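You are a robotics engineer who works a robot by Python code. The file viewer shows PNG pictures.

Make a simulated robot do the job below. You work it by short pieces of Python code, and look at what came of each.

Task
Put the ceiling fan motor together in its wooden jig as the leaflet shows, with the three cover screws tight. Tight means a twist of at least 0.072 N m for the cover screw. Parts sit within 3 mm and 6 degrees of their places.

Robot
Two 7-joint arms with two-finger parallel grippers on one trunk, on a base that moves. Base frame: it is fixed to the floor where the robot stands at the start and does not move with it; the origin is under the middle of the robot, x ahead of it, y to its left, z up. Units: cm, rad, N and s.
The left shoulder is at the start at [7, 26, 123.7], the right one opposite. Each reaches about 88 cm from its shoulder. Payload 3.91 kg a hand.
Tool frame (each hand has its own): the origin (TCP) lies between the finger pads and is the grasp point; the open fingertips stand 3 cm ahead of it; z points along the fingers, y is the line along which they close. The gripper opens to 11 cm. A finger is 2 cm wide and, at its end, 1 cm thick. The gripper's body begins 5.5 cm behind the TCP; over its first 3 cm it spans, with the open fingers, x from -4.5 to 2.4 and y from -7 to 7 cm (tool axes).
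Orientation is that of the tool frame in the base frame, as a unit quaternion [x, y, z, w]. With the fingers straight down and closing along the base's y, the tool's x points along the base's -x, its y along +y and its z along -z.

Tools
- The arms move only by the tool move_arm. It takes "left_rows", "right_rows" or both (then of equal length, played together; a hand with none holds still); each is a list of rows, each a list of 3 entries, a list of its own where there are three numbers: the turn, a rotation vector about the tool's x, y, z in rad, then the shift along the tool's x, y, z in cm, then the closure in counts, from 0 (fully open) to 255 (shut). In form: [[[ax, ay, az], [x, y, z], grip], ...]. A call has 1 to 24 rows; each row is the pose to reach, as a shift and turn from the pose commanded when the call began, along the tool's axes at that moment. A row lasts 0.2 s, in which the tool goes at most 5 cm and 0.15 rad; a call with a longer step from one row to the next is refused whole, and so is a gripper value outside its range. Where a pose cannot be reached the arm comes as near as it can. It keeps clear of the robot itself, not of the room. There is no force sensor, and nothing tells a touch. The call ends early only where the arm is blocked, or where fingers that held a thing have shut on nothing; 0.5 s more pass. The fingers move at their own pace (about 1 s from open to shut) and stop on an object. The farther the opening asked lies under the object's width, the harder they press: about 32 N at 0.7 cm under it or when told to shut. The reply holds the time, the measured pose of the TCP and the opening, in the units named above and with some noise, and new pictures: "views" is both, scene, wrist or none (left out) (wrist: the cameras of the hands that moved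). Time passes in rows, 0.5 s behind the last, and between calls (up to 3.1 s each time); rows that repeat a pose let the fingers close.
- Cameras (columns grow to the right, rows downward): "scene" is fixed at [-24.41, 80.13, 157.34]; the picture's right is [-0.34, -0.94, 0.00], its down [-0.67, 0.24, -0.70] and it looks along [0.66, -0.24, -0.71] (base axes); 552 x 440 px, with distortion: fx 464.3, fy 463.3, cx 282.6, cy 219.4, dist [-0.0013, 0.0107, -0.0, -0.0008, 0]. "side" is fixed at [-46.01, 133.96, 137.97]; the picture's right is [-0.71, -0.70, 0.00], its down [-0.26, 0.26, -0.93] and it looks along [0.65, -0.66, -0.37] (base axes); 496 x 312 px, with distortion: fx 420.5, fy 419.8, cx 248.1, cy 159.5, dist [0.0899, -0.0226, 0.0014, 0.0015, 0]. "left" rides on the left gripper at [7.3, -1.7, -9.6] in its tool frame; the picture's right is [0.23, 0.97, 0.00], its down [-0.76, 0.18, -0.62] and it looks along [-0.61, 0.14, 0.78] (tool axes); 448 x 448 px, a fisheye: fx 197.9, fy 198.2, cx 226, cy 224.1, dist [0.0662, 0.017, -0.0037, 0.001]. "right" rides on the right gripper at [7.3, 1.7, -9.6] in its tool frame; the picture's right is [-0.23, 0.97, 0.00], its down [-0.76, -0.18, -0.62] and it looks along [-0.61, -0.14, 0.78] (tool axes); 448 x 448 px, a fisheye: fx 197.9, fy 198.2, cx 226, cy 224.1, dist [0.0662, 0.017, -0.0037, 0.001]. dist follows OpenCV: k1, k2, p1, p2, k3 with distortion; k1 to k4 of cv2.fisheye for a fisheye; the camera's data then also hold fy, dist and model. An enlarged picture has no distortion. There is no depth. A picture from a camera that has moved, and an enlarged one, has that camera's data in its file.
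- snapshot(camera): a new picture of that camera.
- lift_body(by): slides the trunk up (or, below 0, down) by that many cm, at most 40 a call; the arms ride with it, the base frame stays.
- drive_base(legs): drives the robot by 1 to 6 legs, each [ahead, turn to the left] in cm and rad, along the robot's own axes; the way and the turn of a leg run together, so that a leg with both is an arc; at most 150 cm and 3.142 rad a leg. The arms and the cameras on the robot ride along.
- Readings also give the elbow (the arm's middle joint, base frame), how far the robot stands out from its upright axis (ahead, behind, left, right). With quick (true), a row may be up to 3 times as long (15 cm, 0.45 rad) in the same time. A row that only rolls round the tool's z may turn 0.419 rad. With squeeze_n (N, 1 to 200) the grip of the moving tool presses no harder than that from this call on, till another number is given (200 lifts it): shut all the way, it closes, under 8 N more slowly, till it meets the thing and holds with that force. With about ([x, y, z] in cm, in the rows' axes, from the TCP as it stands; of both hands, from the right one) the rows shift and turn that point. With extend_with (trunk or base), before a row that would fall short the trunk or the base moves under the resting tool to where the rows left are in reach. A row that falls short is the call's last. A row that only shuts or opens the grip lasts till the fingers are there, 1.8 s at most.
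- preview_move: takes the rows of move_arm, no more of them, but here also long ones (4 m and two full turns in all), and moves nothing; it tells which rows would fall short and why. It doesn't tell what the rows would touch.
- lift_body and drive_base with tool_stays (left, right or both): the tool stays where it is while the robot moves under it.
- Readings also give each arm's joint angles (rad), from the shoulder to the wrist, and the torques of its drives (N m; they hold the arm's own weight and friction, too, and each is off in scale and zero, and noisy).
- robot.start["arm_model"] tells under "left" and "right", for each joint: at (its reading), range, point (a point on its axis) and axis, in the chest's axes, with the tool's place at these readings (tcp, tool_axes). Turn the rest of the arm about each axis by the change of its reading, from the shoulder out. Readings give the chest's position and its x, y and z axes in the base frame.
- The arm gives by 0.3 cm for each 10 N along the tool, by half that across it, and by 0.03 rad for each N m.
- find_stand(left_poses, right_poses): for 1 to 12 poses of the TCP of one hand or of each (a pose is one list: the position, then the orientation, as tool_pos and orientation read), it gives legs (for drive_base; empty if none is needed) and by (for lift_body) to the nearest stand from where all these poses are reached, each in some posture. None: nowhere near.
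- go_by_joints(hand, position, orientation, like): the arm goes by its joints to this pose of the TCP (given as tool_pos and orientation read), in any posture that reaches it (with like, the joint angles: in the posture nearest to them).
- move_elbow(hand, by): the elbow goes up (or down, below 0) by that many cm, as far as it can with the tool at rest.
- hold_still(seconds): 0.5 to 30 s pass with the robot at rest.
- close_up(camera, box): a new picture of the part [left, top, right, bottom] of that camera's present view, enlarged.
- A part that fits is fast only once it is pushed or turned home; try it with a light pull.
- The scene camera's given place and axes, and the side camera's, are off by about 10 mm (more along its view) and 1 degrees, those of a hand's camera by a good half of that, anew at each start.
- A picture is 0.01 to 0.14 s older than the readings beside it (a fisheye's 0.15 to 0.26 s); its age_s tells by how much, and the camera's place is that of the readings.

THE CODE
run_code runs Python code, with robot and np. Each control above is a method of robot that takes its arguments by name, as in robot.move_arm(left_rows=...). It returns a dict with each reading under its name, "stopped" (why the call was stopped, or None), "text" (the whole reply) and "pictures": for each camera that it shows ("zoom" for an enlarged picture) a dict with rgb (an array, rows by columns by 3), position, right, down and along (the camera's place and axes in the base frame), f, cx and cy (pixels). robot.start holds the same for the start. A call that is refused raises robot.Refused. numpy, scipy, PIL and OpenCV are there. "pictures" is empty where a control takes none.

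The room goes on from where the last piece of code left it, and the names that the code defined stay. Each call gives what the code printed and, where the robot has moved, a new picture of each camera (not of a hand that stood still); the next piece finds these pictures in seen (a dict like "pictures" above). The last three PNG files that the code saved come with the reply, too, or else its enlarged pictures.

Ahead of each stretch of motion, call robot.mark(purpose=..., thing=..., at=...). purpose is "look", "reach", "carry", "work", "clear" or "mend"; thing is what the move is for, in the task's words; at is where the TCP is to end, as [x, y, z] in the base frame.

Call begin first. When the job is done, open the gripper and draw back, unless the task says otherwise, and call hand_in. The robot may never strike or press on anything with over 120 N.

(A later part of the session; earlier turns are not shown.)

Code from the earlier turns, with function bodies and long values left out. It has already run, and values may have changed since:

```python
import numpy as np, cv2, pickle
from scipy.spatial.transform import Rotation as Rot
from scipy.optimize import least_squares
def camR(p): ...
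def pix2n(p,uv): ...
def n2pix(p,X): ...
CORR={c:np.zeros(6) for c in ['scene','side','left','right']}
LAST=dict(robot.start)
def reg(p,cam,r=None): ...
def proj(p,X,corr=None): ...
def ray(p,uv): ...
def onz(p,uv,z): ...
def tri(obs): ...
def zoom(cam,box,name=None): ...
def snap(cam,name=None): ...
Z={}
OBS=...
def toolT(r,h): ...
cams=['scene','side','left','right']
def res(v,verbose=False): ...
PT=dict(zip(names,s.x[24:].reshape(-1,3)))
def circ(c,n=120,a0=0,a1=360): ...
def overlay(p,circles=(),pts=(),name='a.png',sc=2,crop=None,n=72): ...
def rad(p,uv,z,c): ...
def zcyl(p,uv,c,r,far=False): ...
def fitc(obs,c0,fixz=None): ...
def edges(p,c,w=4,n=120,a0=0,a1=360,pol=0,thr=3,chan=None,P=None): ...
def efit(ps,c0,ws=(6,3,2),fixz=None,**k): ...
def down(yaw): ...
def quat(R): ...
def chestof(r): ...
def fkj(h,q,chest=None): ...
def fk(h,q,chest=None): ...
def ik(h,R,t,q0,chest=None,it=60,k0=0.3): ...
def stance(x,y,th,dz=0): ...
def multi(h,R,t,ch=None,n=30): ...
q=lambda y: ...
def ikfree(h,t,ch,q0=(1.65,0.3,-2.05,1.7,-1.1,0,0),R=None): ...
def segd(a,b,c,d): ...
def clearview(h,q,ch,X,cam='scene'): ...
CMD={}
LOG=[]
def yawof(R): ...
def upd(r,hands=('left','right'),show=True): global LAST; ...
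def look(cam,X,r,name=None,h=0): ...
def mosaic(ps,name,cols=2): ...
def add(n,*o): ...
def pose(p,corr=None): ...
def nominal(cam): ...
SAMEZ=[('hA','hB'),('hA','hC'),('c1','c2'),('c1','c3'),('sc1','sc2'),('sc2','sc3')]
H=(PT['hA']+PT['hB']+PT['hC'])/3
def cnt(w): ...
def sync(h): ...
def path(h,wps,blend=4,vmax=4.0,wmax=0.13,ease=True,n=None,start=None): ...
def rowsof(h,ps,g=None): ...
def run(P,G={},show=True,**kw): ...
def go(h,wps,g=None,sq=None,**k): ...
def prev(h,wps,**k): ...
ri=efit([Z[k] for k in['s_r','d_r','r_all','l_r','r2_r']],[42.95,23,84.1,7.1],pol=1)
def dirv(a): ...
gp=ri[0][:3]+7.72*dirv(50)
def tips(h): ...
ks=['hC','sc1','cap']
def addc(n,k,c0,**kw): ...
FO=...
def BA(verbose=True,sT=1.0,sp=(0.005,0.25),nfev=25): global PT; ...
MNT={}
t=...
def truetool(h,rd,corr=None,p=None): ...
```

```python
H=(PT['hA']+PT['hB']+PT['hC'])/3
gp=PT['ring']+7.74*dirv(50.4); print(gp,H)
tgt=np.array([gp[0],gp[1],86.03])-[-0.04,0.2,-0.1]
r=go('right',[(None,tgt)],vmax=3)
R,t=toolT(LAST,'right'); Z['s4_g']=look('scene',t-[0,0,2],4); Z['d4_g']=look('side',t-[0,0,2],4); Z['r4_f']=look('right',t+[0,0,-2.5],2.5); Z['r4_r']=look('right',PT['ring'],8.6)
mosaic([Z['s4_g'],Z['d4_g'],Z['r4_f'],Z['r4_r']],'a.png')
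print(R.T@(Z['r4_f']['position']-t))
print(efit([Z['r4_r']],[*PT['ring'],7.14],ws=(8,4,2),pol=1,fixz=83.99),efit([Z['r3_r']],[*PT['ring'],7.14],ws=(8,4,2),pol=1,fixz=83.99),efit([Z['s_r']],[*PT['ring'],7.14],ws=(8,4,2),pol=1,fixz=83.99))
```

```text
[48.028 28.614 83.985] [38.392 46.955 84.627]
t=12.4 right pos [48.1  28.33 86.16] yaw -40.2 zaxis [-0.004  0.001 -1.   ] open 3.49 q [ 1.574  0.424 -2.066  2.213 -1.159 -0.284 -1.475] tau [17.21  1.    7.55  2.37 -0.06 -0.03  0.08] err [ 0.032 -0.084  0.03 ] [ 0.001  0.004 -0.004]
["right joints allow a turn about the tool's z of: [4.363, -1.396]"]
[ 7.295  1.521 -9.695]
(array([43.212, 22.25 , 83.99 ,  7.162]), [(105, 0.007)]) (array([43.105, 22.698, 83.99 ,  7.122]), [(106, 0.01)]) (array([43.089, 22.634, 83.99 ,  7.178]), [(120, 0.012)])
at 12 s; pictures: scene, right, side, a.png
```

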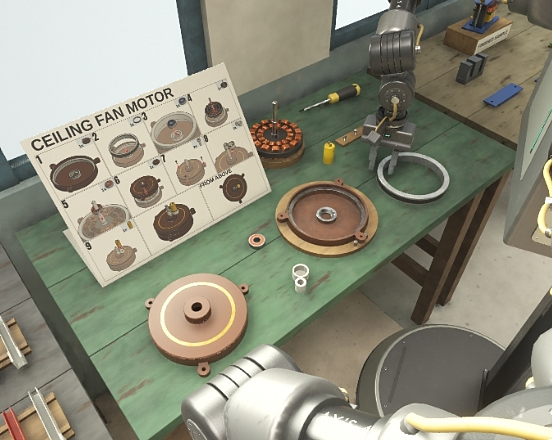

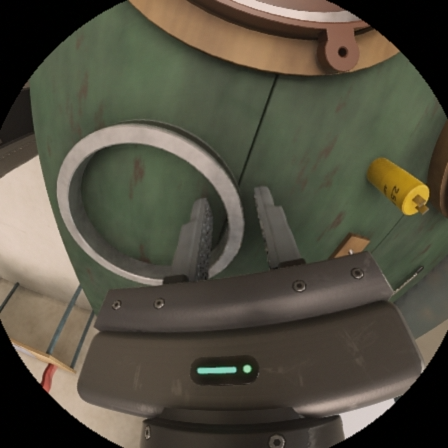

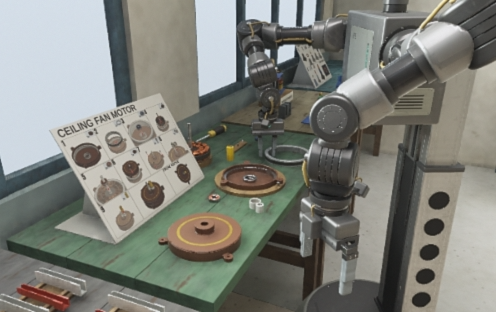

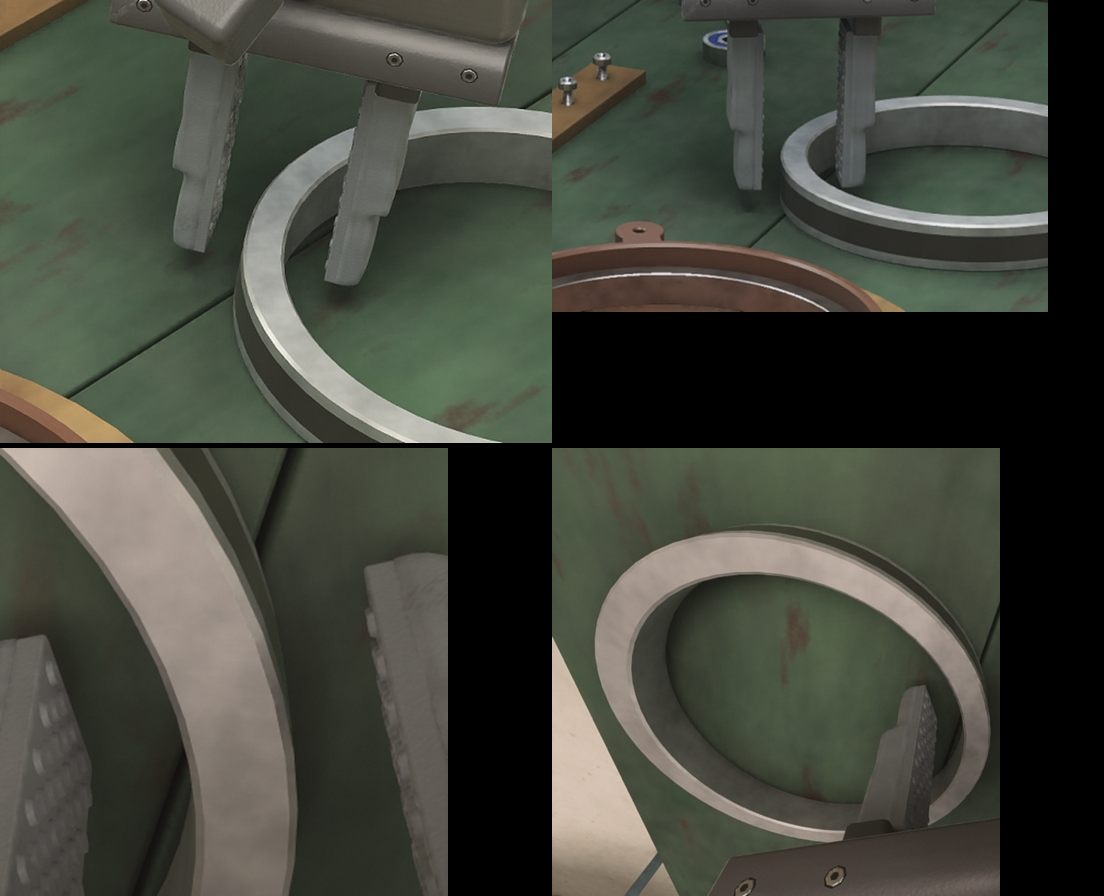

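```python
def intool(p,X):
    R,t=truetool(p['cam'],p['read'],p=p); return (np.array(X)[...,:3]-t)@R
c,q=efit([Z['r4_r']],[*PT['ring'],7.14],ws=(8,4,2),pol=1,fixz=83.99)
print(intool(Z['r4_r'],c),CMD['right'][1],truetool('right',LAST,p=Z['r4_r'])[1],fk('right',LAST['right_joint angles'])[1])
print(proj(Z['s4_g'],tips('right')),proj(Z['d4_g'],tips('right')))
a=tri([(Z['s4_g'],(205,252)),(Z['d4_g'],(210,190))]);b=tri([(Z['s4_g'],(325,282)),(Z['d4_g'],(290,187))]);print(a,b,tips('right')[:2])
for i in range(3):
    p=snap('right'); print(p['position'],p['right'],p['down'])
print(LOG[-2]['chest position'],LOG[-1]['chest position'],fk('right',LOG[-2]['right_joint angles'],chestof(LOG[-2]))[1])
```

```text
[-0.085 -7.667  2.237] [48.068 28.414 86.13 ] [48.101 28.164 86.211] [47.913 28.319 86.447]
[[209.041 248.325]
 [322.83  275.319]
 [223.173 210.331]
 [335.817 236.748]] [[211.511 187.454]
 [288.02  185.374]
 [206.475 172.439]
 [282.108 170.412]]
(array([48.44 , 30.433, 83.09 ]), [0.001275889906320435, 0.00127588990631948]) (array([45.989, 27.707, 83.157]), [0.03769809885193974, 0.03769809885197347]) [array([48.483, 30.286, 83.161]), array([46.229, 27.622, 83.166])]
[43.55 34.19 95.88] [ 0.802  0.597 -0.002] [ 0.468 -0.627  0.622]
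[43.55 34.19 95.88] [ 0.802  0.597 -0.002] [ 0.468 -0.627  0.622]
[43.55 34.19 95.88] [ 0.802  0.597 -0.002] [ 0.468 -0.627  0.622]
[8.92, 13.84, 123.8] [8.93, 13.88, 123.81] [47.861 28.954 92.134]
at 12 s; pictures: none, as the robot has not moved
```

```python
R,t=CMD['right']; t1=t+[0,0,-0.22]
r=run({'right':[(R,t1),(R,t1)]},{'right':[cnt(2.5),255]})
robot.mark(purpose='carry',thing='rotor ring',at=[43.3,52.9,87.7])
r=go('right',[(None,t1+[0,0,4.5])],vmax=1.6)
Z['r5_r']=look('right',PT['ring']+[0,0,4.5],8.6);Z['s5_r']=look('scene',PT['ring']+[0,0,4],9);Z['d5_r']=look('side',PT['ring']+[0,0,4],9)
mosaic([Z['s5_r'],Z['d5_r'],Z['r5_r']],'a.png')
```

```text
t=13.0 right pos [48.01 28.54 85.86] yaw -40.2 zaxis [-0.004  0.001 -1.   ] open 1.23 q [ 1.569  0.422 -2.066  2.206 -1.159 -0.288 -1.477] tau [17.4   0.03  7.85  2.32 -0.06  0.27  0.01] err [-0.058  0.126 -0.05 ] [ 0.001  0.004 -0.004]
["right joints allow a turn about the tool's z of: [4.363, -1.396]"]
t=14.2 right pos [48.03 28.33 90.43] yaw -40.2 zaxis [ 0.005  0.009 -1.   ] open 1.47 q [ 1.669  0.433 -2.021  2.299 -1.201 -0.209 -1.393] tau [19.85  0.68  9.31  2.22  0.01  0.41  0.08] err [-0.038 -0.084  0.02 ] [ 0.009 -0.005 -0.004]
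["right joints allow a turn about the tool's z of: [4.363, -1.571]"]
at 14 s; pictures: scene, right, side, a.png
```

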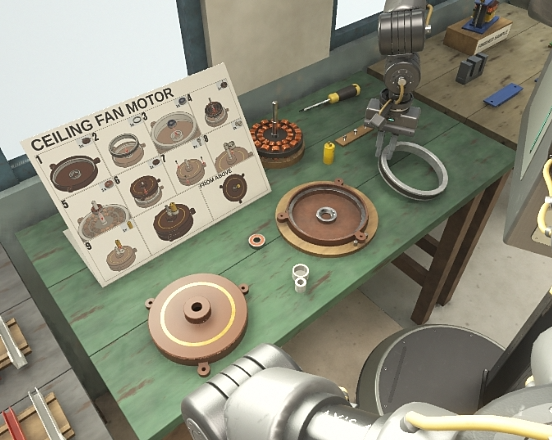

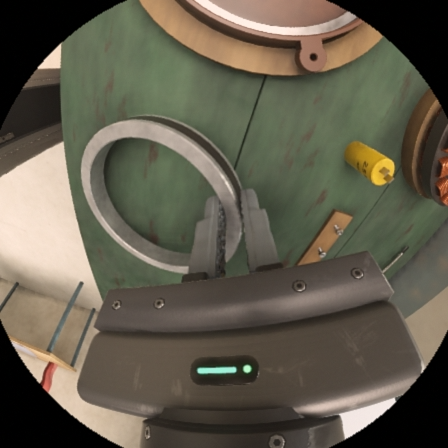

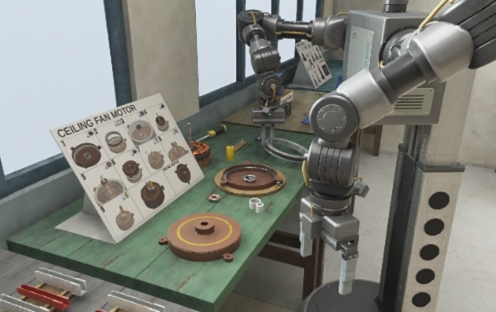

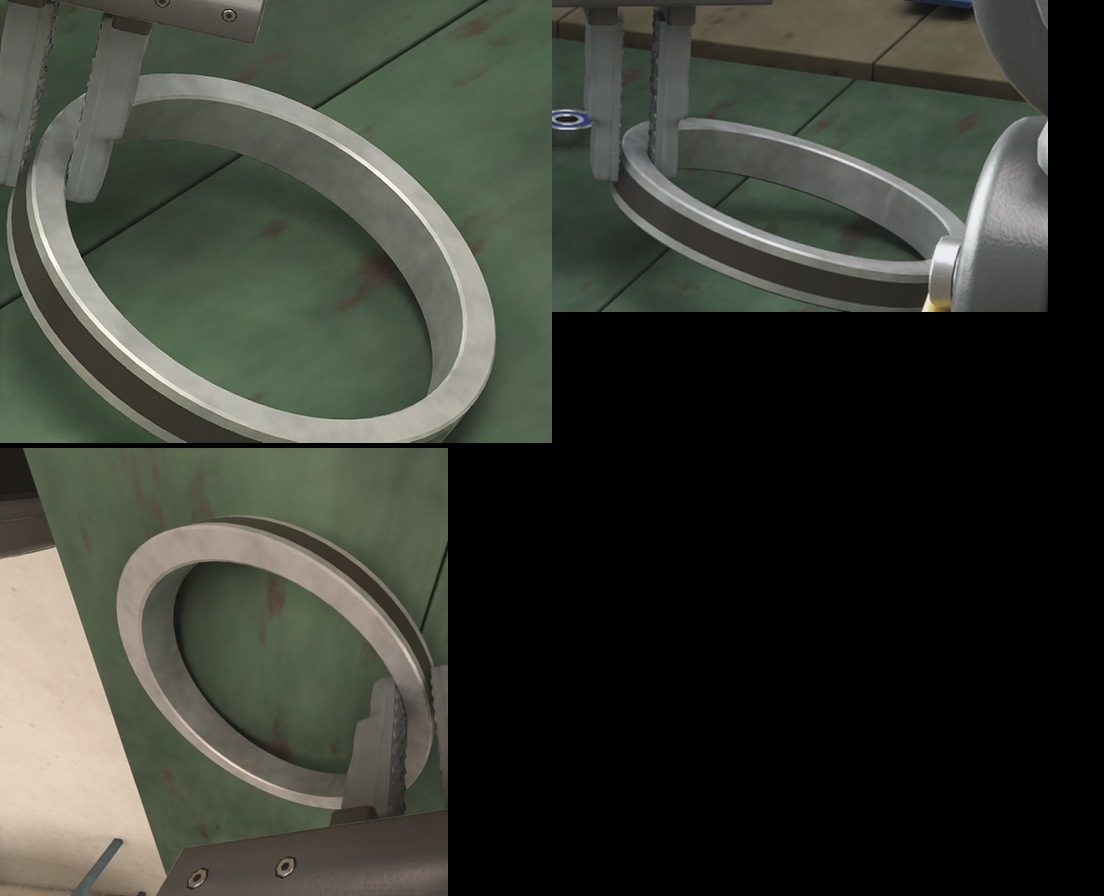

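```python
def frame(v):
    n=np.array([v[3],v[4],1.]); n/=np.linalg.norm(n); a=np.cross([0,1,0],n); a/=np.linalg.norm(a); return np.c_[a,np.cross(n,a),n]
def circ3(v,r,dz=0,n=120,a0=0,a1=360):
    F=frame(v); a=np.radians(np.linspace(a0,a1,n,endpoint=False)); rd=np.c_[np.cos(a),np.sin(a),0*a]@F.T; T=np.c_[-np.sin(a),np.cos(a),0*a]@F.T
    return np.array(v[:3])+F[:,2]*dz+r*rd,T,rd
def res3(p,uv,v,r,dz=0):
    F=frame(v); c=np.array(v[:3])+F[:,2]*dz; t,d=ray(p,uv); X=t+d*(((c-t)@F[:,2])/(d@F[:,2]))[:,None]
    rd=X-c; rr=np.linalg.norm(rd,axis=1); rd/=rr[:,None]; P=c+r*rd; a=proj(p,P); tg=proj(p,P+1e-3*np.cross(F[:,2],rd))-a; tg/=np.linalg.norm(tg,axis=1)[:,None]
    e=uv-a; return e[:,0]*tg[:,1]-e[:,1]*tg[:,0]
def fit3(feats,v0,free=(0,1,2,3,4),ws=(8,4,2)):
    # feats: (picture,r,dz,edge kwargs)
    v=np.array(v0,float); free=list(free)
    for w in ws:
        ob=[]
        for p,r,dz,k in feats:
            k=dict(k); P=circ3(v,r,dz,k.pop('n',100),k.pop('a0',0),k.pop('a1',360)); e=edges(p,None,w,P=P,**k)
            if len(e): ob.append((p,e,r,dz))
        def f(x):
            vv=v.copy(); vv[free]=x; return np.concatenate([res3(p,e,vv,r,dz) for p,e,r,dz in ob])
        v[free]=least_squares(f,v[free],loss='cauchy',f_scale=max(.5,w/4)).x
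    return v,[(len(e),round(float(np.median(np.abs(res3(p,e,v,r,dz)))),2)) for p,e,r,dz in ob]
d=dirv(50)
v,q=fit3([(Z['r5_r'],7.16,0,dict(pol=1))],[43.2,22.5,86.3,-.28*d[0],-.28*d[1]],ws=(20,12,8,4,2));print(v,q,np.degrees(np.arctan(np.hypot(v[3],v[4]))),circ3(v,8.35,-2.2)[0][:,2].min())
J=fkj('right',LAST['right_joint angles'])[3]; tg=dirv(140)
print(J[2]/100, tg@J[3:]/30, d@J[:3]/100)
```

```text
[43.295 22.45  86.216 -0.186 -0.201] [(85, 0.1)] 15.318762819753271 81.888790441935
[ 0.304  0.008  0.197  0.04  -0.    -0.002  0.   ] [-0.998 -0.007 -0.475  0.389  0.171  0.985  0.001] [ 0.333  0.059  0.153 -0.332 -0.046 -0.187  0.   ]
at 14 s; pictures: none, as the robot has not moved
```

```python
robot.mark(purpose='mend',thing='rotor ring',at=[48.07,28.4,85.1])
R=CMD['right'][0]
ps=path('right',[(None,t1+[0,0,0.2])],vmax=1.6); t2=t1+[0,0,-0.82]
r=run({'right':ps+[(R,t1+[0,0,0.2]),(R,t2),(R,t2)]},{'right':[255]*len(ps)+[cnt(2.2)]*3})
r=run({'right':[(R,t2)]},{'right':[255]})
Z['r6_r']=look('right',PT['ring'],8.6)
v,q=fit3([(Z['r6_r'],7.16,0,dict(pol=1))],[43.2,22.5,84,0,0],ws=(20,12,8,4,2));print(v,q,intool(Z['r6_r'],v))
robot.mark(purpose='carry',thing='rotor ring',at=[43.3,52.9,87.7])
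r=go('right',[(None,t2+[0,0,4.5])],vmax=1.2)
Z['r7_r']=look('right',PT['ring']+[0,0,4.5],8.6);Z['s7_r']=look('scene',PT['ring']+[0,0,4],9)
mosaic([Z['s7_r'],Z['r7_r']],'a.png')
v,q=fit3([(Z['r7_r'],7.16,0,dict(pol=1))],v+[0,0,4.3,0,0],ws=(20,12,8,4,2));print(v,q,intool(Z['r7_r'],v))
```

```text
t=16.0 right pos [48.07 28.37 85.09] yaw -40.2 zaxis [ 0.  0. -1.] open 2.25 q [ 1.55   0.421 -2.077  2.19  -1.147 -0.305 -1.494] tau [17.59  0.    8.    1.99  0.16 -0.09  0.02] err [ 0.002 -0.044  0.   ] [ 0.     0.    -0.004]
["right joints allow a turn about the tool's z of: [4.538, -1.396]"]
t=16.7 right pos [48.16 28.4  85.09] yaw -39.8 zaxis [ 0.001  0.002 -1.   ] open 1.23 q [ 1.55   0.422 -2.079  2.19  -1.148 -0.307 -1.499] tau [17.44 -0.55  8.13  2.5   0.32  0.25  0.24] err [ 0.092 -0.014  0.   ] [ 0.002 -0.001  0.004]
["right joints allow a turn about the tool's z of: [4.538, -1.396]"]
[43.289 22.192 84.084  0.003 -0.001] [(76, 0.09)] [-0.137 -7.69   1.041]
STOPPED: stopped in row 5 (right hand): the held thing left the tool; the commanded pose is now the measured one
t=18.4 right pos [48.13 28.28 89.69] yaw -40.0 zaxis [-0.001 -0.004 -1.   ] open 0.0 q [ 1.651  0.433 -2.03   2.278 -1.192 -0.213 -1.417] tau [17.95  0.5   7.96  1.39  0.1   0.02 -0.05] err [ 0.062 -0.134  0.1  ] [-0.004  0.001  0.   ]
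["right joints allow a turn about the tool's z of: [4.363, -1.571]", 'stopped in row 5 (right hand): the held thing left the tool; the commanded pose is now the measured one']
[41.958 22.743 87.223 -0.617  0.426] [(31, 0.42)] [ 1.201 -8.148  2.388]
at 18 s; pictures: scene, right, side, a.png
```

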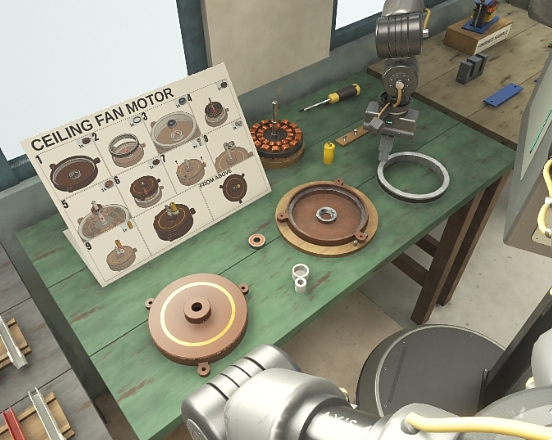

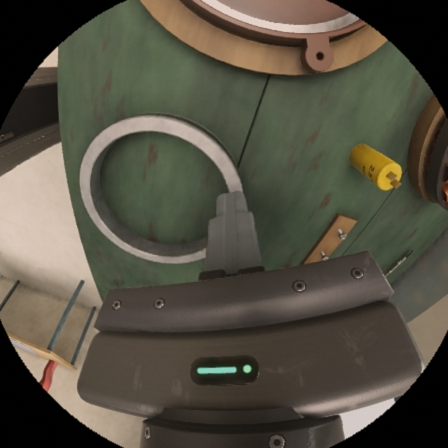

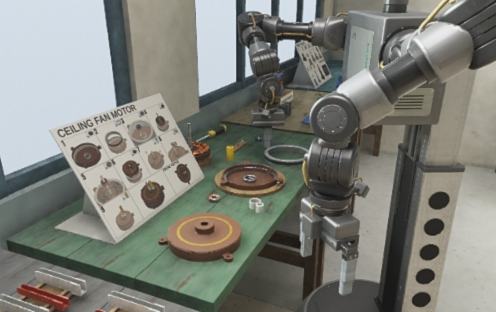

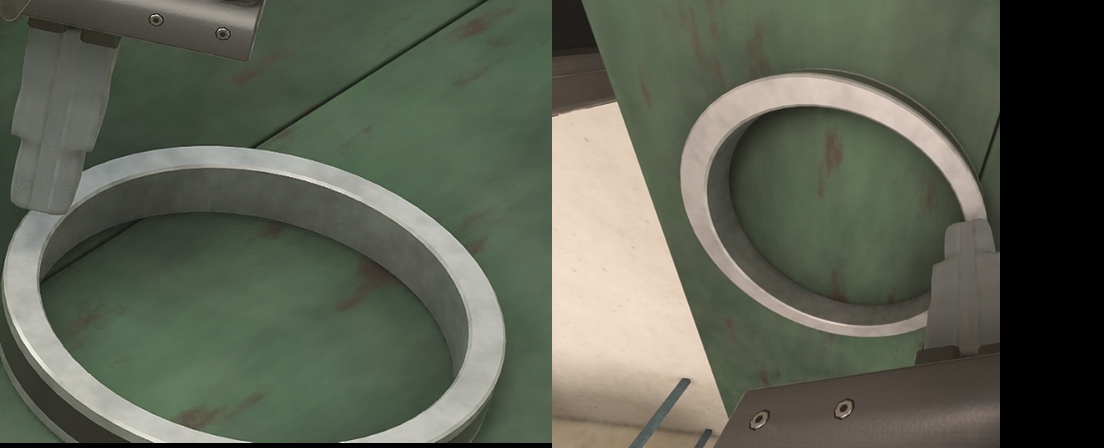

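```python
sync('right')
v,q=fit3([(Z['r7_r'],7.16,0,dict(pol=1))],[43.2,22.5,84,0,0],ws=(20,12,8,4,2));print(v,q,intool(Z['r7_r'],v))
Z['s8_r']=look('scene',PT['ring'],9)
print(efit([Z['s8_r']],[*PT['ring'],7.16],ws=(20,8,4,2),pol=1,fixz=83.99))
print(r['text'])
R,t=toolT(LAST,'right');look('right',t-[0,0,2],2,'a.png');look('scene',t-[0,0,1],2,'b.png')
ch=chestof(LAST)
for phi in(90,110,130,150,170):
    s=f'{phi}: '
    for c in(PT['ring'],H):
        for h,sg in(('left',1),('right',-1)):
            t=c+sg*7.72*dirv(phi); t[2]=87; o=ikfree(h,t,ch); s+=f' {h} {o[2]:.2f}/{o[1]:.1f} el{fk(h,o[0],ch)[2][3].round(0)}'
    print(s)
```

```text
[43.405 22.392 83.984  0.003  0.003] [(83, 0.08)] [-0.13  -7.479  5.627]
(array([43.244, 22.529, 83.99 ,  7.176]), [(120, 0.012)])
clock: 18.4
left_tool_pos: [-10.98, 77.98, 93.12]
left_orientation: [-0.574, 0.819, -0.002, 0.0]
left_opening: 11.03
left_joint angles: [-0.361, 1.909, -0.22, 1.957, -0.906, 0.087, 2.424]
left_joint torques: [8.52, 16.95, 5.46, -1.26, 0.01, 0.0, 0.11]
left_elbow: [-26.27, 66.56, 133.92]
right_tool_pos: [48.13, 28.28, 89.69]
right_orientation: [0.342, 0.94, -0.002, 0.0]
right_opening: 0.0
right_joint angles: [1.651, 0.433, -2.03, 2.278, -1.192, -0.213, -1.417]
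right_joint torques: [17.95, 0.5, 7.96, 1.39, 0.1, 0.02, -0.05]
right_elbow: [66.83, 17.34, 125.3]
right joints allow a turn about the tool's z of: [4.363, -1.571]
trunk travel left (down, up): [-74.7, 19.3]
robot x, y, heading: [9.17, 14.09, 0.812]
stands out: [49.2, 28.4, 69.4, 46.6]
chest position: [8.94, 13.88, 123.77]
chest axes: [[0.6894, 0.7244, -0.0005], [-0.7244, 0.6894, -0.0007], [-0.0002, 0.0008, 1.0]]
stopped in row 5 (right hand): the held thing left the tool; the commanded pose is now the measured one
90:  left 0.00/1.0 el[ 31.  49. 122.] right 0.00/6.9 el[ 65.  20. 122.] left 0.36/0.0 el[ 20.  65. 124.] right 0.38/0.0 el[ 57.  30. 125.]
110:  left 0.00/0.0 el[ 31.  49. 123.] right 0.00/4.1 el[ 68.  15. 123.] left 0.37/0.0 el[ 19.  66. 124.] right 0.39/0.0 el[ 58.  29. 125.]
130:  left 0.00/0.3 el[ 31.  49. 122.] right 0.00/0.5 el[ 69.  11. 123.] left 0.37/0.0 el[ 18.  67. 125.] right 0.39/0.0 el[ 59.  28. 125.]
150:  left 0.00/2.0 el[ 31.  49. 122.] right 0.07/0.0 el[ 69.  10. 124.] left 0.37/0.0 el[ 18.  67. 125.] right 0.39/0.0 el[ 59.  28. 125.]
170:  left 0.00/4.6 el[ 31.  49. 121.] right 0.15/0.0 el[ 69.  11. 124.] left 0.37/0.0 el[ 20.  66. 125.] right 0.39/0.0 el[ 58.  29. 125.]
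at 18 s; pictures: a.png, b.png
```

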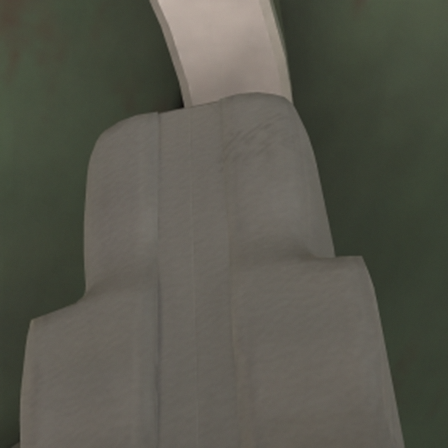

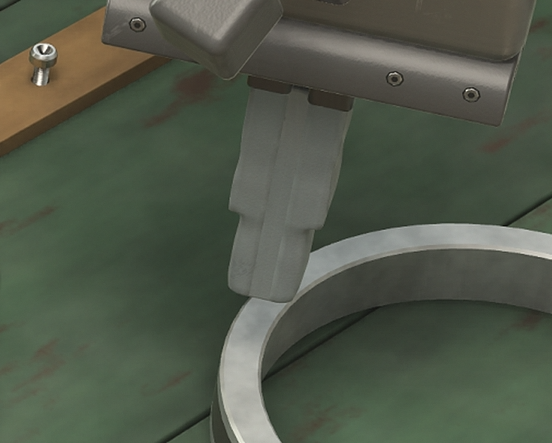

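```python
R=down(-40); t2=CMD['right'][1]+R@np.array([-0.13,0.22,4.5]); print(t2)
robot.mark(purpose='mend',thing='rotor ring',at=[float(x) for x in t2])
ps=path('right',[(R,t2)],vmax=1.5); ps=[CMD['right']]+ps
r=run({'right':ps+[ps[-1]]*2},{'right':[cnt(3.0)]*(len(ps)+1)+[255]})
Z['r8_r']=look('right',PT['ring'],8.6)
v,q=fit3([(Z['r8_r'],7.16,0,dict(pol=1))],[43.3,22.4,84,0,0],ws=(20,12,8,4,2));print(v,q,intool(Z['r8_r'],v))
r=go('right',[(None,t2+[0,0,0.8])],vmax=0.3)
Z['r9_r']=look('right',PT['ring']+[0,0,.5],8.6);Z['s9_r']=look('scene',PT['ring'],9)
mosaic([Z['s9_r'],Z['r9_r']],'a.png')
v,q=fit3([(Z['r9_r'],7.16,0,dict(pol=1))],v+[0,0,.5,0,0],ws=(20,12,8,4,2));print(v,q,intool(Z['r9_r'],v))
```

```text
[48.371 28.365 85.19 ]
t=21.4 right pos [48.33 28.39 85.12] yaw -40.1 zaxis [ 0.001  0.004 -1.   ] open 1.24 q [ 1.541  0.429 -2.061  2.185 -1.162 -0.305 -1.504] tau [18.5   0.14  8.39  2.2   0.27 -0.22  0.  ] err [-0.041  0.025 -0.07 ] [ 0.004 -0.001 -0.002]
["right joints allow a turn about the tool's z of: [4.538, -1.396]"]
[43.41  22.488 84.055  0.002 -0.004] [(78, 0.1)] [-0.008 -7.675  1.026]
t=22.4 right pos [48.32 28.39 85.79] yaw -40.0 zaxis [ 0.012  0.015 -1.   ] open 1.24 q [ 1.555  0.433 -2.059  2.21  -1.171 -0.319 -1.484] tau [19.61  1.03  9.33  2.57  0.06  0.43  0.08] err [-0.051  0.025 -0.2  ] [ 0.015 -0.012  0.   ]
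["right joints allow a turn about the tool's z of: [4.363, -1.396]"]
[43.485 22.497 84.431 -0.011 -0.022] [(77, 0.09)] [-0.023 -7.708  1.119]
at 22 s; pictures: scene, right, side, a.png
```

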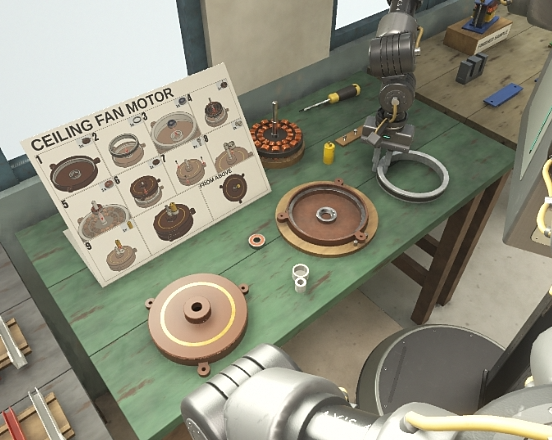

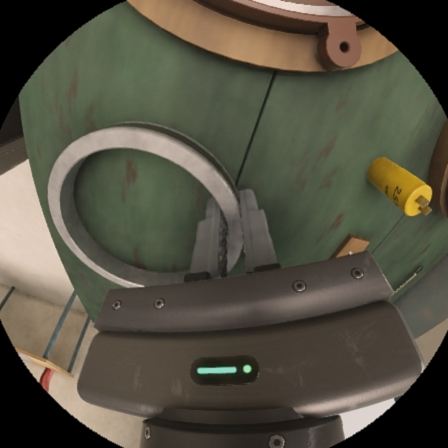

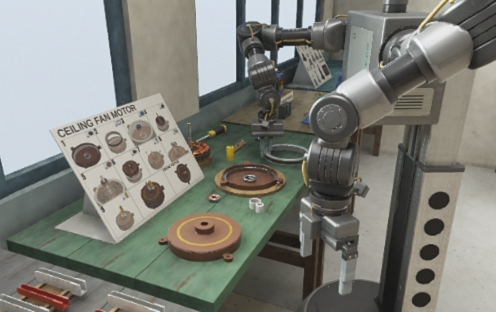

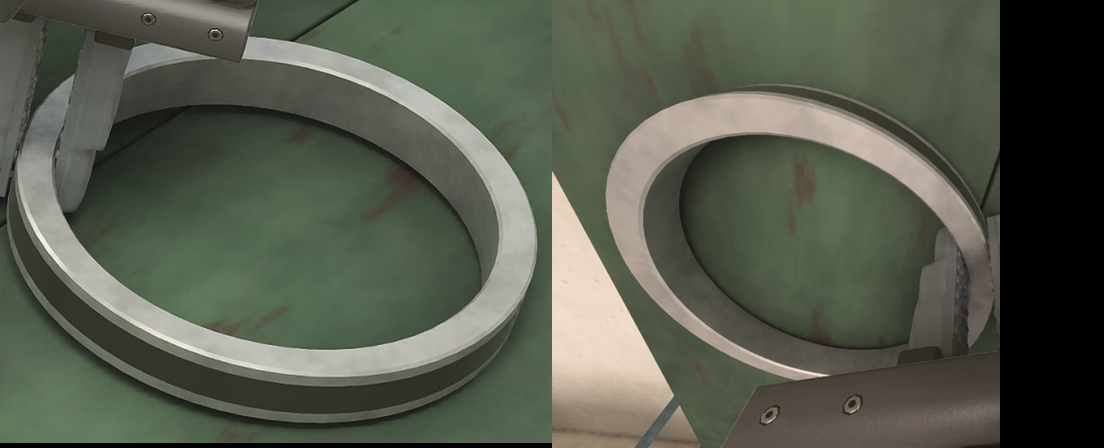

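```python
p=look('right',PT['ring']+[0,0,.5],8.6)
v,q=fit3([(p,7.16,0,dict(pol=1))],v,ws=(12,8,4,2));print(v,q,intool(p,v))
if intool(p,v)[2]<1.25:
    robot.mark(purpose='carry',thing='rotor ring',at=[43.3,52.9,87.7])
    Rl=Rot.from_rotvec([-0.018,0.014,0]).as_matrix()@down(-40)
    r=go('right',[(Rl,t2+[0,0,2.3])],vmax=0.5)
    p=look('right',PT['ring']+[0,0,2],8.6,'a.png')
    v,q=fit3([(p,7.16,0,dict(pol=1))],v*[1,1,1,0,0]+[0,0,1.6,0,0],ws=(20,12,8,4,2));print(v,q,intool(p,v))
```

```text
[43.484 22.497 84.43  -0.011 -0.022] [(77, 0.1)] [-0.022 -7.709  1.12 ]
t=23.6 right pos [48.3  28.4  87.39] yaw -40.0 zaxis [-0.012 -0.009 -1.   ] open 1.24 q [ 1.593  0.438 -2.035  2.22  -1.185 -0.237 -1.477] tau [19.88 -0.11  9.65  2.7   0.1   0.6   0.1 ] err [-0.071  0.035 -0.1  ] [ 0.009 -0.002  0.   ]
["right joints allow a turn about the tool's z of: [4.363, -1.396]"]
[43.37  22.495 86.442  0.01   0.004] [(77, 0.11)] [-0.028 -7.745  1.174]
at 24 s; pictures: scene, right, side, a.png
```

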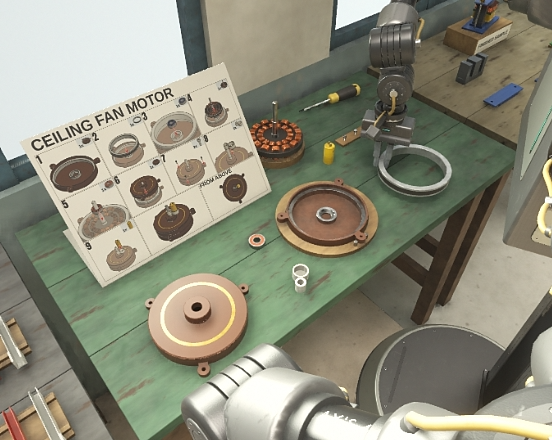

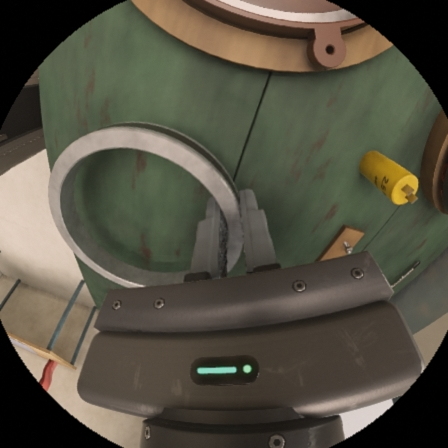

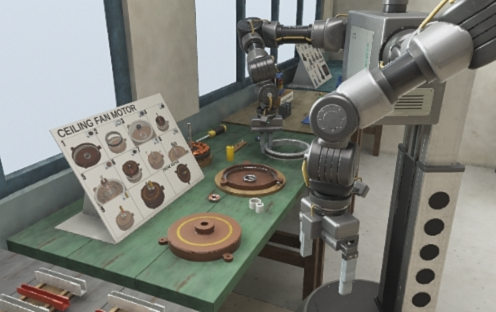

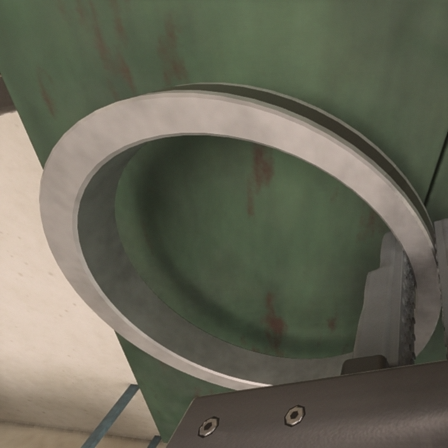

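```python
Rl=Rot.from_rotvec([-0.016,0.011,0]).as_matrix()@down(-40)
t3=t2+[H[0]-43.244,H[1]-22.529,0]
r=go('right',[(Rl,t2+[0,0,4.0]),(None,t3+[0,0,4.0]),(None,t3+[0,0,3.3])],vmax=1.8,blend=1.5)
Z['r10']=look('right',[*H[:2],86],10.5);Z['s10']=look('scene',[*H[:2],85.5],10.5);Z['d10']=look('side',[*H[:2],85.5],10.5)
mosaic([Z['s10'],Z['d10'],Z['r10']],'a.png')
v0=[*H[:2],87.3,0,0]
v,q=fit3([(Z['r10'],7.16,0,dict(pol=1))],v0,ws=(20,12,8,4,2));print(v,q,intool(Z['r10'],v))
print(fit3([(Z['s10'],7.176,0,dict(pol=1)),(Z['d10'],7.16,0,dict(pol=1))],v0,ws=(8,4,2)))
```

```text
t=28.2 right pos [43.44 52.79 88.47] yaw -40.0 zaxis [-0.01  -0.009 -1.   ] open 1.24 q [ 1.606 -0.119 -1.988  1.307 -1.171  0.155 -1.758] tau [24.76  1.11 10.29 -0.45 -0.19  0.6   0.03] err [-0.079 -0.001 -0.02 ] [ 0.007 -0.001  0.   ]
["right joints allow a turn about the tool's z of: [4.887, -1.571]"]
[38.542 46.892 87.494  0.009 -0.005] [(78, 0.1)] [-0.023 -7.672  1.103]
(array([38.355, 47.151, 87.431,  0.007,  0.004]), [(84, 0.18), (84, 0.2)])
at 28 s; pictures: scene, right, side, a.png
```

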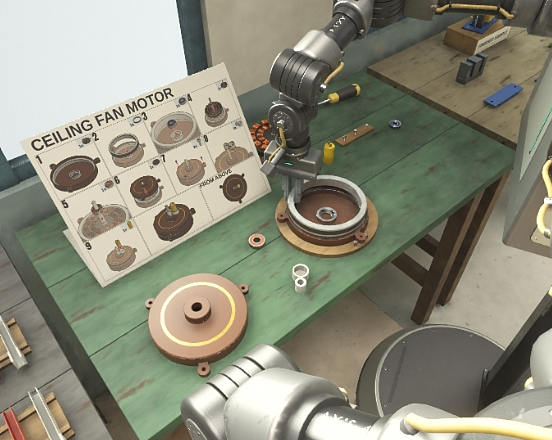

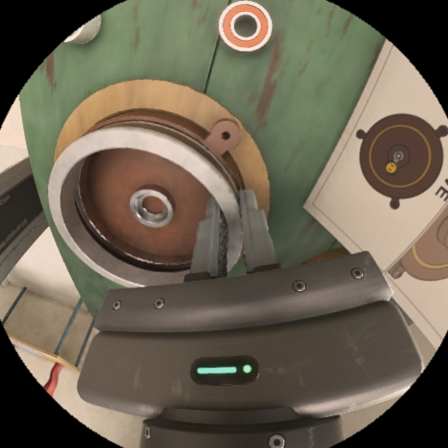

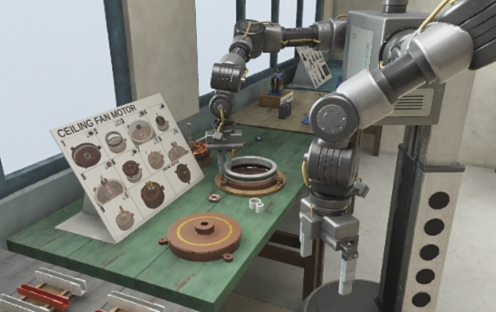

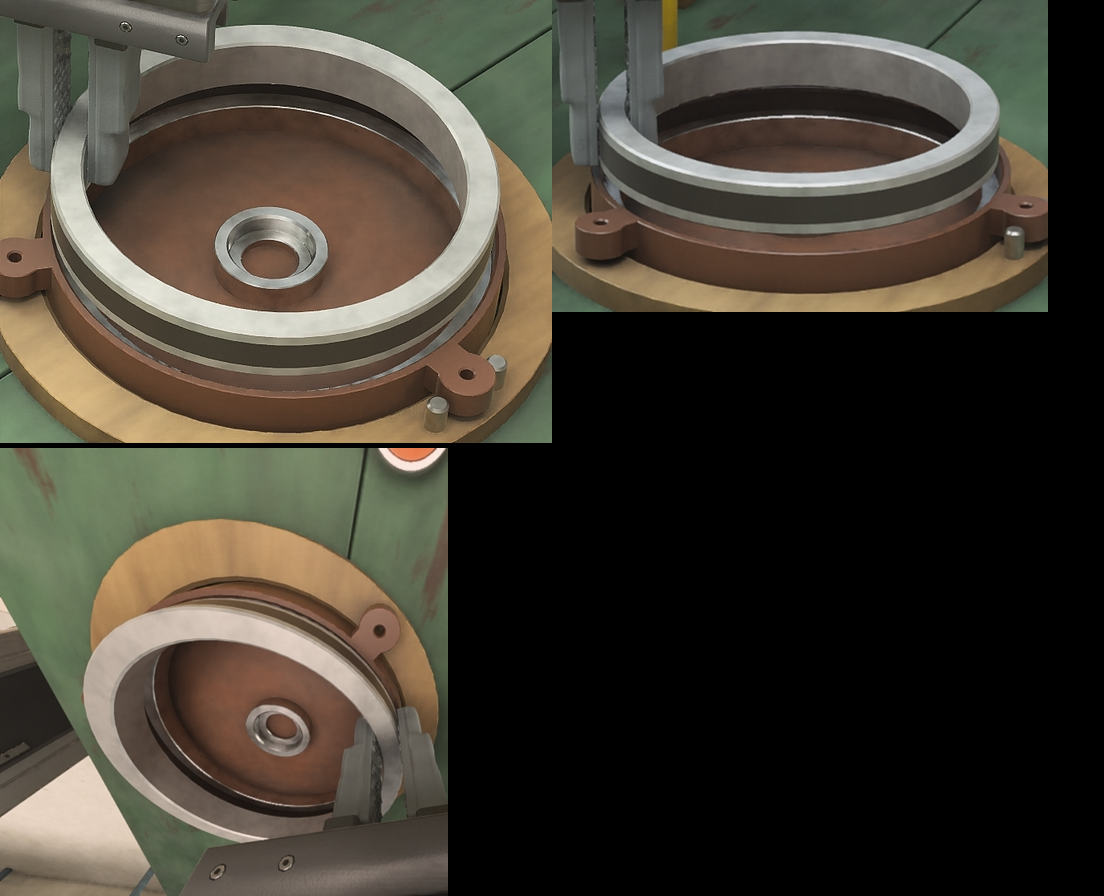

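```python
def hole(p,X,r=0.25,ws=(8,4,2)):
    c,q=efit([p],[*X,r],ws=ws,pol=1,fixz=X[2],n=40); return c,q
Z['r10_o']=look('right',PT['orange'],2.2);Z['r10_s']=look('right',PT['seat'],2.6);Z['r10_B']=look('right',PT['hB'],1.5)
for k in('s_h','d_h','s10','r10_s','r2_h','l_h'): print(k,efit([Z[k]],[*PT['seat'][:2],83.42,2.15],ws=(12,6,3,2),fixz=83.42,chan=[-.3,.5,.8],pol=-1))
print('B',hole(Z['r10_B'],PT['hB'],ws=(25,12,6,3)),hole(Z['s10'],PT['hB'],ws=(3,2)),hole(Z['s_h'],PT['hB'],ws=(3,2)),PT['hB'])
print('A',hole(Z['s10'],PT['hA'],ws=(3,2)),hole(Z['s_h'],PT['hA'],ws=(3,2)),PT['hA'])
print('C',hole(Z['s_h'],PT['hC'],ws=(3,2)),PT['hC'])
for k in('r10_o','s_o','r2_o'):print('orange',efit([Z[k]],[*PT['orange'],1.47],ws=(14,6,3,2),fixz=PT['orange'][2],chan=[1,0,-1],pol=-1))
look('right',[52.8,63,90.5],4,'b.png')
mosaic([Z['r10_o'],Z['r10_s'],Z['r10_B']],'a.png')
```

```text
s_h (array([38.291, 47.004, 83.42 ,  2.191]), [(120, 0.011)])
d_h (array([38.252, 47.123, 83.42 ,  2.23 ]), [(120, 0.039)])
s10 (array([38.28 , 46.995, 83.42 ,  2.187]), [(120, 0.013)])
r10_s (array([38.37 , 46.906, 83.42 ,  2.086]), [(22, 0.007)])
r2_h (array([38.341, 46.907, 83.42 ,  2.186]), [(120, 0.009)])
l_h (array([38.417, 46.936, 83.42 ,  2.179]), [(120, 0.01)])
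B (array([39.975, 56.515, 84.626,  0.259]), [(23, 0.008)]) (array([39.945, 56.923, 84.626,  0.263]), [(40, 0.01)]) (array([39.955, 56.919, 84.626,  0.262]), [(40, 0.008)]) [40.019 56.902 84.626]
A (array([28.954, 43.397, 84.627,  0.256]), [(40, 0.005)]) (array([28.976, 43.402, 84.627,  0.251]), [(40, 0.003)]) [29.001 43.382 84.627]
C (array([46.145, 40.63 , 84.627,  0.251]), [(40, 0.004)]) [46.155 40.581 84.627]
orange (array([36.56 , 63.463, 82.95 ,  1.496]), [(26, 0.007)])
orange (array([36.519, 63.619, 82.95 ,  1.444]), [(120, 0.003)])
orange (array([36.605, 63.579, 82.95 ,  1.454]), [(120, 0.002)])
at 28 s; pictures: b.png, a.png
```

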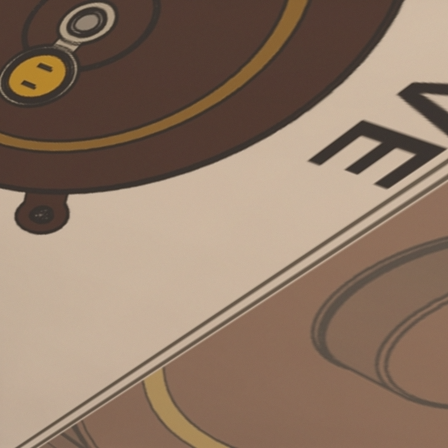

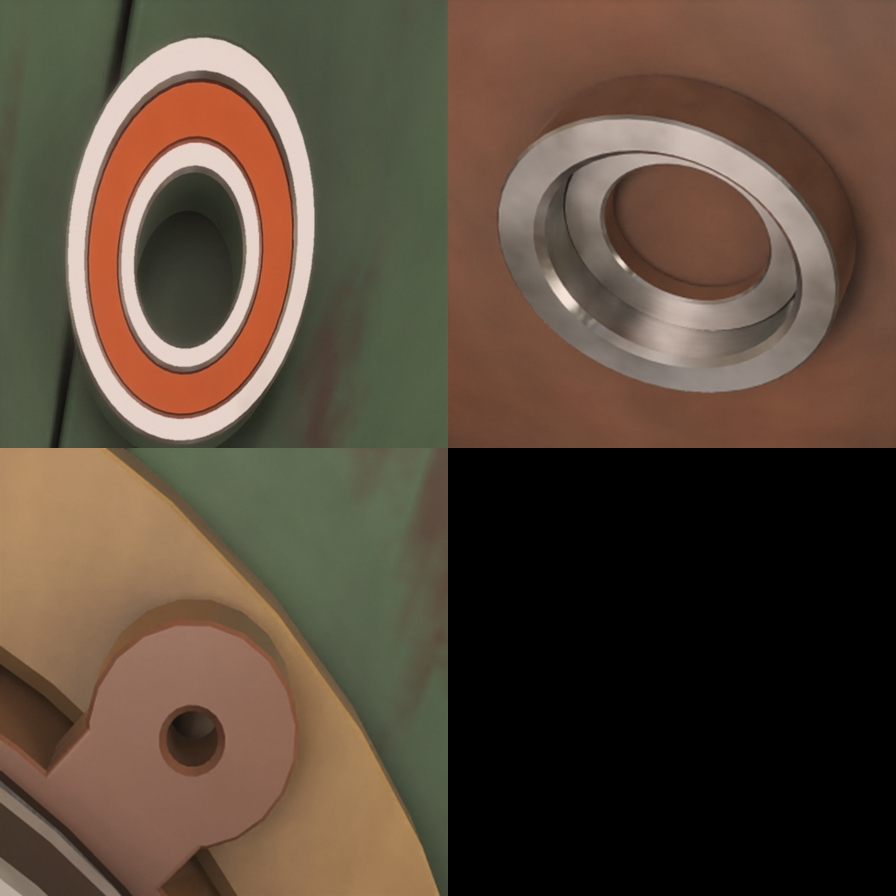

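```python
def seed(p,uv,z,r): X=onz(p,uv,z)[0]; return [X[0],X[1],z,r]
OBS['seat']=[]
for k in('s_h','r2_h','l_h'): addc('seat',k,[*PT['seat'][:2],83.36,2.19],ws=(12,6,3,2),chan=[-.3,.5,.8],pol=-1)
print(addc('seat','r10_s',seed(Z['r10_s'],(222,258),83.36,2.2),ws=(12,6,3,2),chan=[-.3,.5,.8],pol=-1))
print(addc('hB','r10_B',seed(Z['r10_B'],(192,292),84.63,.26),ws=(6,3,2),pol=1))
print(addc('orange','r10_o',seed(Z['r10_o'],(191,260),82.95,1.45),ws=(12,6,3,2),chan=[1,0,-1],pol=-1))
OBS['hB'][-1]=('r10_B',(192,292.5))
for k in('r10','s10','d10'):
    v,q=fit3([(Z[k],7.17,0,dict(pol=1))],[38.4,47.1,87.45,0.007,0],ws=(12,8,4,2)); print(k,v,q); add('ringhov',(k,tuple(proj(Z[k],v[:3])[0])))
BA(False)
for k in CORR: print(k,np.degrees(CORR[k][:3]),CORR[k][3:])
H=(PT['hA']+PT['hB']+PT['hC'])/3; print(H,PT['seat'],PT['ringhov'],PT['ringhov']-H)
print(fit3([(Z['s10'],7.176,0,dict(pol=1)),(Z['d10'],7.16,0,dict(pol=1))],[*PT['ringhov'],0,0],ws=(8,4,2)))
print(fit3([(Z['r10'],7.17,0,dict(pol=1))],[*PT['ringhov'],0,0],ws=(8,4,2)))
print('flat ring',fit3([(Z['s_r'],7.176,0,dict(pol=1)),(Z['d_r'],7.16,0,dict(pol=1))],[*PT['ring'],0,0],ws=(8,4,2)))
print(truetool('right',LAST,p=Z['r10']),CMD['right'][1])
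```

```text
(array([38.394, 46.497, 83.36 ,  2.178]), [(117, 0.002)])
(array([39.995, 56.459, 84.63 ,  0.256]), [(104, 0.001)])
(array([36.565, 63.206, 82.95 ,  1.435]), [(120, 0.001)])
r10 [38.543 46.875 87.479  0.009 -0.005] [(78, 0.1)]
s10 [38.24  47.214 87.558  0.008  0.005] [(82, 0.09)]
d10 [37.721 47.867 87.835  0.007 -0.003] [(92, 0.13)]
cost 82.83725096008551
scene [-1.233 -0.048 -0.518] [0.169 0.901 0.073]
side [ 0.209  0.137 -0.366] [ 0.203  0.374 -0.995]
left [-0.733  0.119 -0.422] [-0.244  0.694  0.21 ]
right [ 0.071 -0.195  0.262] [-0.398 -0.378 -0.642]
T0 [-0.014 -0.    -0.029] [-0.078  0.093  0.005]
fing [-1.56   4.072 -0.088] [ 0. -0.  0.]
('left', 0.0) [ 0.09   0.215 -0.095] [0.001 0.152 0.095]
('left', 5.2) [ 0.553 -0.105 -0.174] [-0.    -0.085  0.001]
('right', 0.0) [-0.132 -0.01  -0.01 ] [-0.055 -0.083  0.027]
('right', 5.2) [ 0.193 -0.091 -0.175] [ 0.233 -0.271 -0.008]
('right', 10.6) [0.235 0.088 0.085] [-0.014 -0.04   0.025]
('right', 28.2) [-0.072 -0.055 -0.033] [-0.017  0.329 -0.04 ]
[38.376 46.841 84.652] [38.383 46.826 83.36 ] [38.502 46.971 87.328] [0.125 0.13  2.676]
(array([38.374, 47.027, 87.431,  0.007,  0.004]), [(84, 0.18), (84, 0.19)])
(array([38.528, 47.193, 87.458,  0.007, -0.002]), [(78, 0.1)])
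flat ring (array([43.059, 22.55 , 84.038,  0.003,  0.   ]), [(100, 0.19), (100, 0.27)])
(array([[-0.766,  0.642, -0.011],
       [ 0.642,  0.766, -0.011],
       [ 0.001, -0.015, -1.   ]]), array([43.449, 53.113, 88.455])) [43.519 52.791 88.49 ]
at 28 s; pictures: none, as the robot has not moved
```

```python
Rl=Rot.from_rotvec([-0.0145,0.008,0]).as_matrix()@down(-40)
t4=CMD['right'][1]+[-0.104,-0.131,0]
r=run({'right':[(Rl,t4+[0,0,-.2]),(Rl,t4+[0,0,-.45]),(Rl,t4+[0,0,-.65]),(Rl,t4+[0,0,-.75])]})
Z['r11']=look('right',[*H[:2],86],10.5);Z['s11']=look('scene',[*H[:2],85.5],9.5,'a.png');Z['d11']=look('side',[*H[:2],85.5],9.5,'b.png')
look('right',H+8.5*dirv(110),3,'c.png')
v,q=fit3([(Z['r11'],7.16,0,dict(pol=1))],[38.4,46.7,86.7,0,0],ws=(20,12,8,4,2));print(v,q,intool(Z['r11'],v))
print(fit3([(Z['s11'],7.176,0,dict(pol=1)),(Z['d11'],7.16,0,dict(pol=1))],[38.3,46.9,86.7,0,0],ws=(8,4,2)))
```

```text
t=29.1 right pos [43.27 52.75 87.79] yaw -40.0 zaxis [-0.01  -0.011 -1.   ] open 1.24 q [ 1.593 -0.122 -1.993  1.302 -1.166  0.147 -1.758] tau [22.79  0.25  9.55 -0.91  0.23  0.25  0.02] err [-0.145  0.09   0.05 ] [0.003 0.002 0.   ]
["right joints allow a turn about the tool's z of: [4.887, -1.571]"]
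[38.356 46.685 86.851  0.007 -0.003] [(78, 0.1)] [-0.02  -7.674  1.104]
(array([38.262, 46.82 , 86.768,  0.006,  0.004]), [(86, 0.25), (83, 0.23)])
at 29 s; pictures: scene, right, side, a.png, b.png, c.png
```

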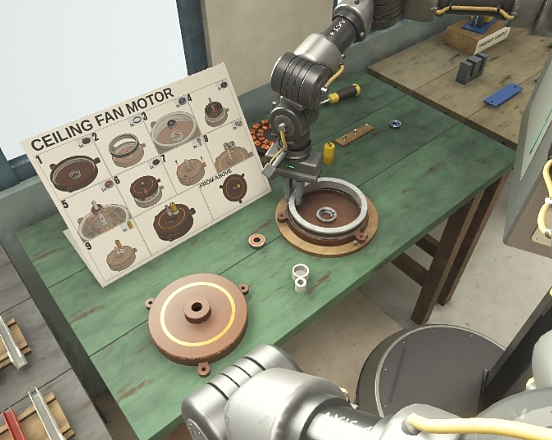

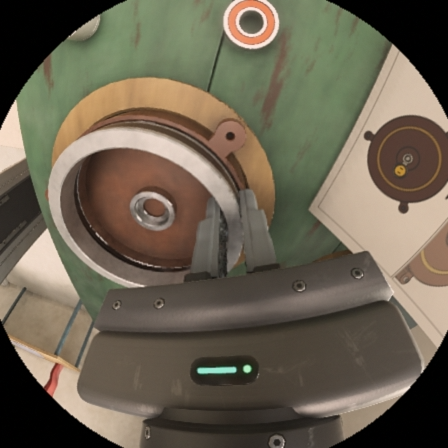

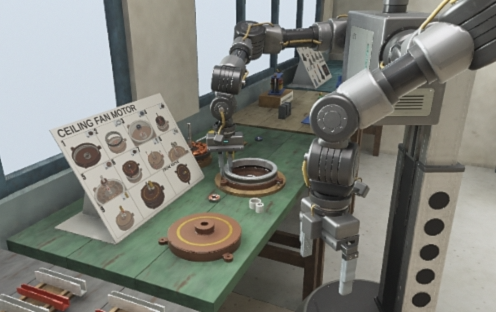

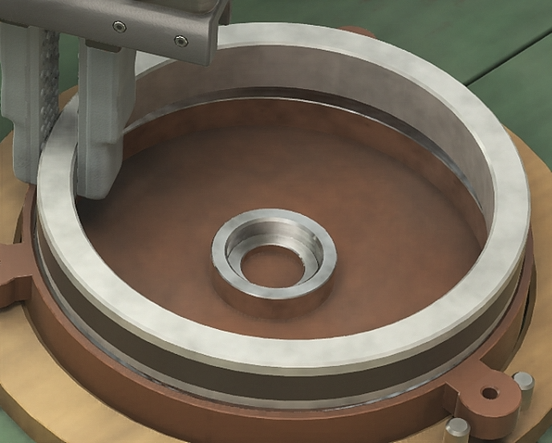

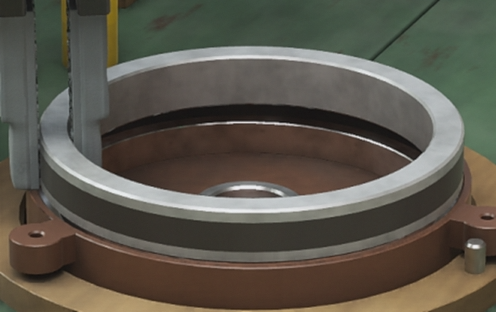

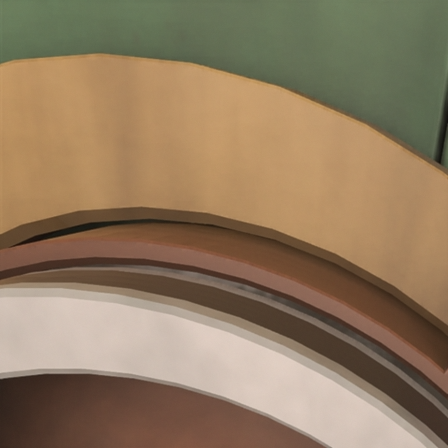

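```python
Rl=Rot.from_rotvec([-0.011,0.005,0]).as_matrix()@down(-40)
t5=CMD['right'][1]+[0.02,0.06,-0.16]
r=run({'right':[(Rl,t5),(Rl,t5),(Rl,t5)]},{'right':[255,255,cnt(2.2)]})
Z['r12']=look('right',[*H[:2],86],10.5);Z['s12']=look('scene',[*H[:2],85.5],9.5,'a.png');Z['d12']=look('side',[*H[:2],85.5],9.5,'b.png')
print(fit3([(Z['s12'],7.176,0,dict(pol=1)),(Z['d12'],7.16,0,dict(pol=1))],[38.3,46.9,85.8,0,0],ws=(12,8,4,2)))
v,q=fit3([(Z['r12'],7.16,0,dict(pol=1))],[38.4,46.6,85.8,0,0],ws=(20,12,8,4,2));print(v,q,intool(Z['r12'],v))
```

```text
t=30.1 right pos [43.25 52.81 87.47] yaw -40.0 zaxis [-0.003 -0.008 -1.   ] open 2.26 q [ 1.588 -0.126 -1.998  1.302 -1.162  0.133 -1.752] tau [21.4  -0.07  8.7  -0.3  -0.1   0.05 -0.02] err [-0.185  0.09  -0.11 ] [ 0.003 -0.002  0.   ]
["right joints allow a turn about the tool's z of: [4.887, -1.571]"]
(array([38.283, 46.858, 85.805,  0.002,  0.   ]), [(90, 0.2), (84, 0.23)])
[38.425 46.766 85.721  0.005  0.003] [(90, 0.08)] [-0.088 -7.69   1.785]
at 30 s; pictures: scene, right, side, a.png, b.png
```

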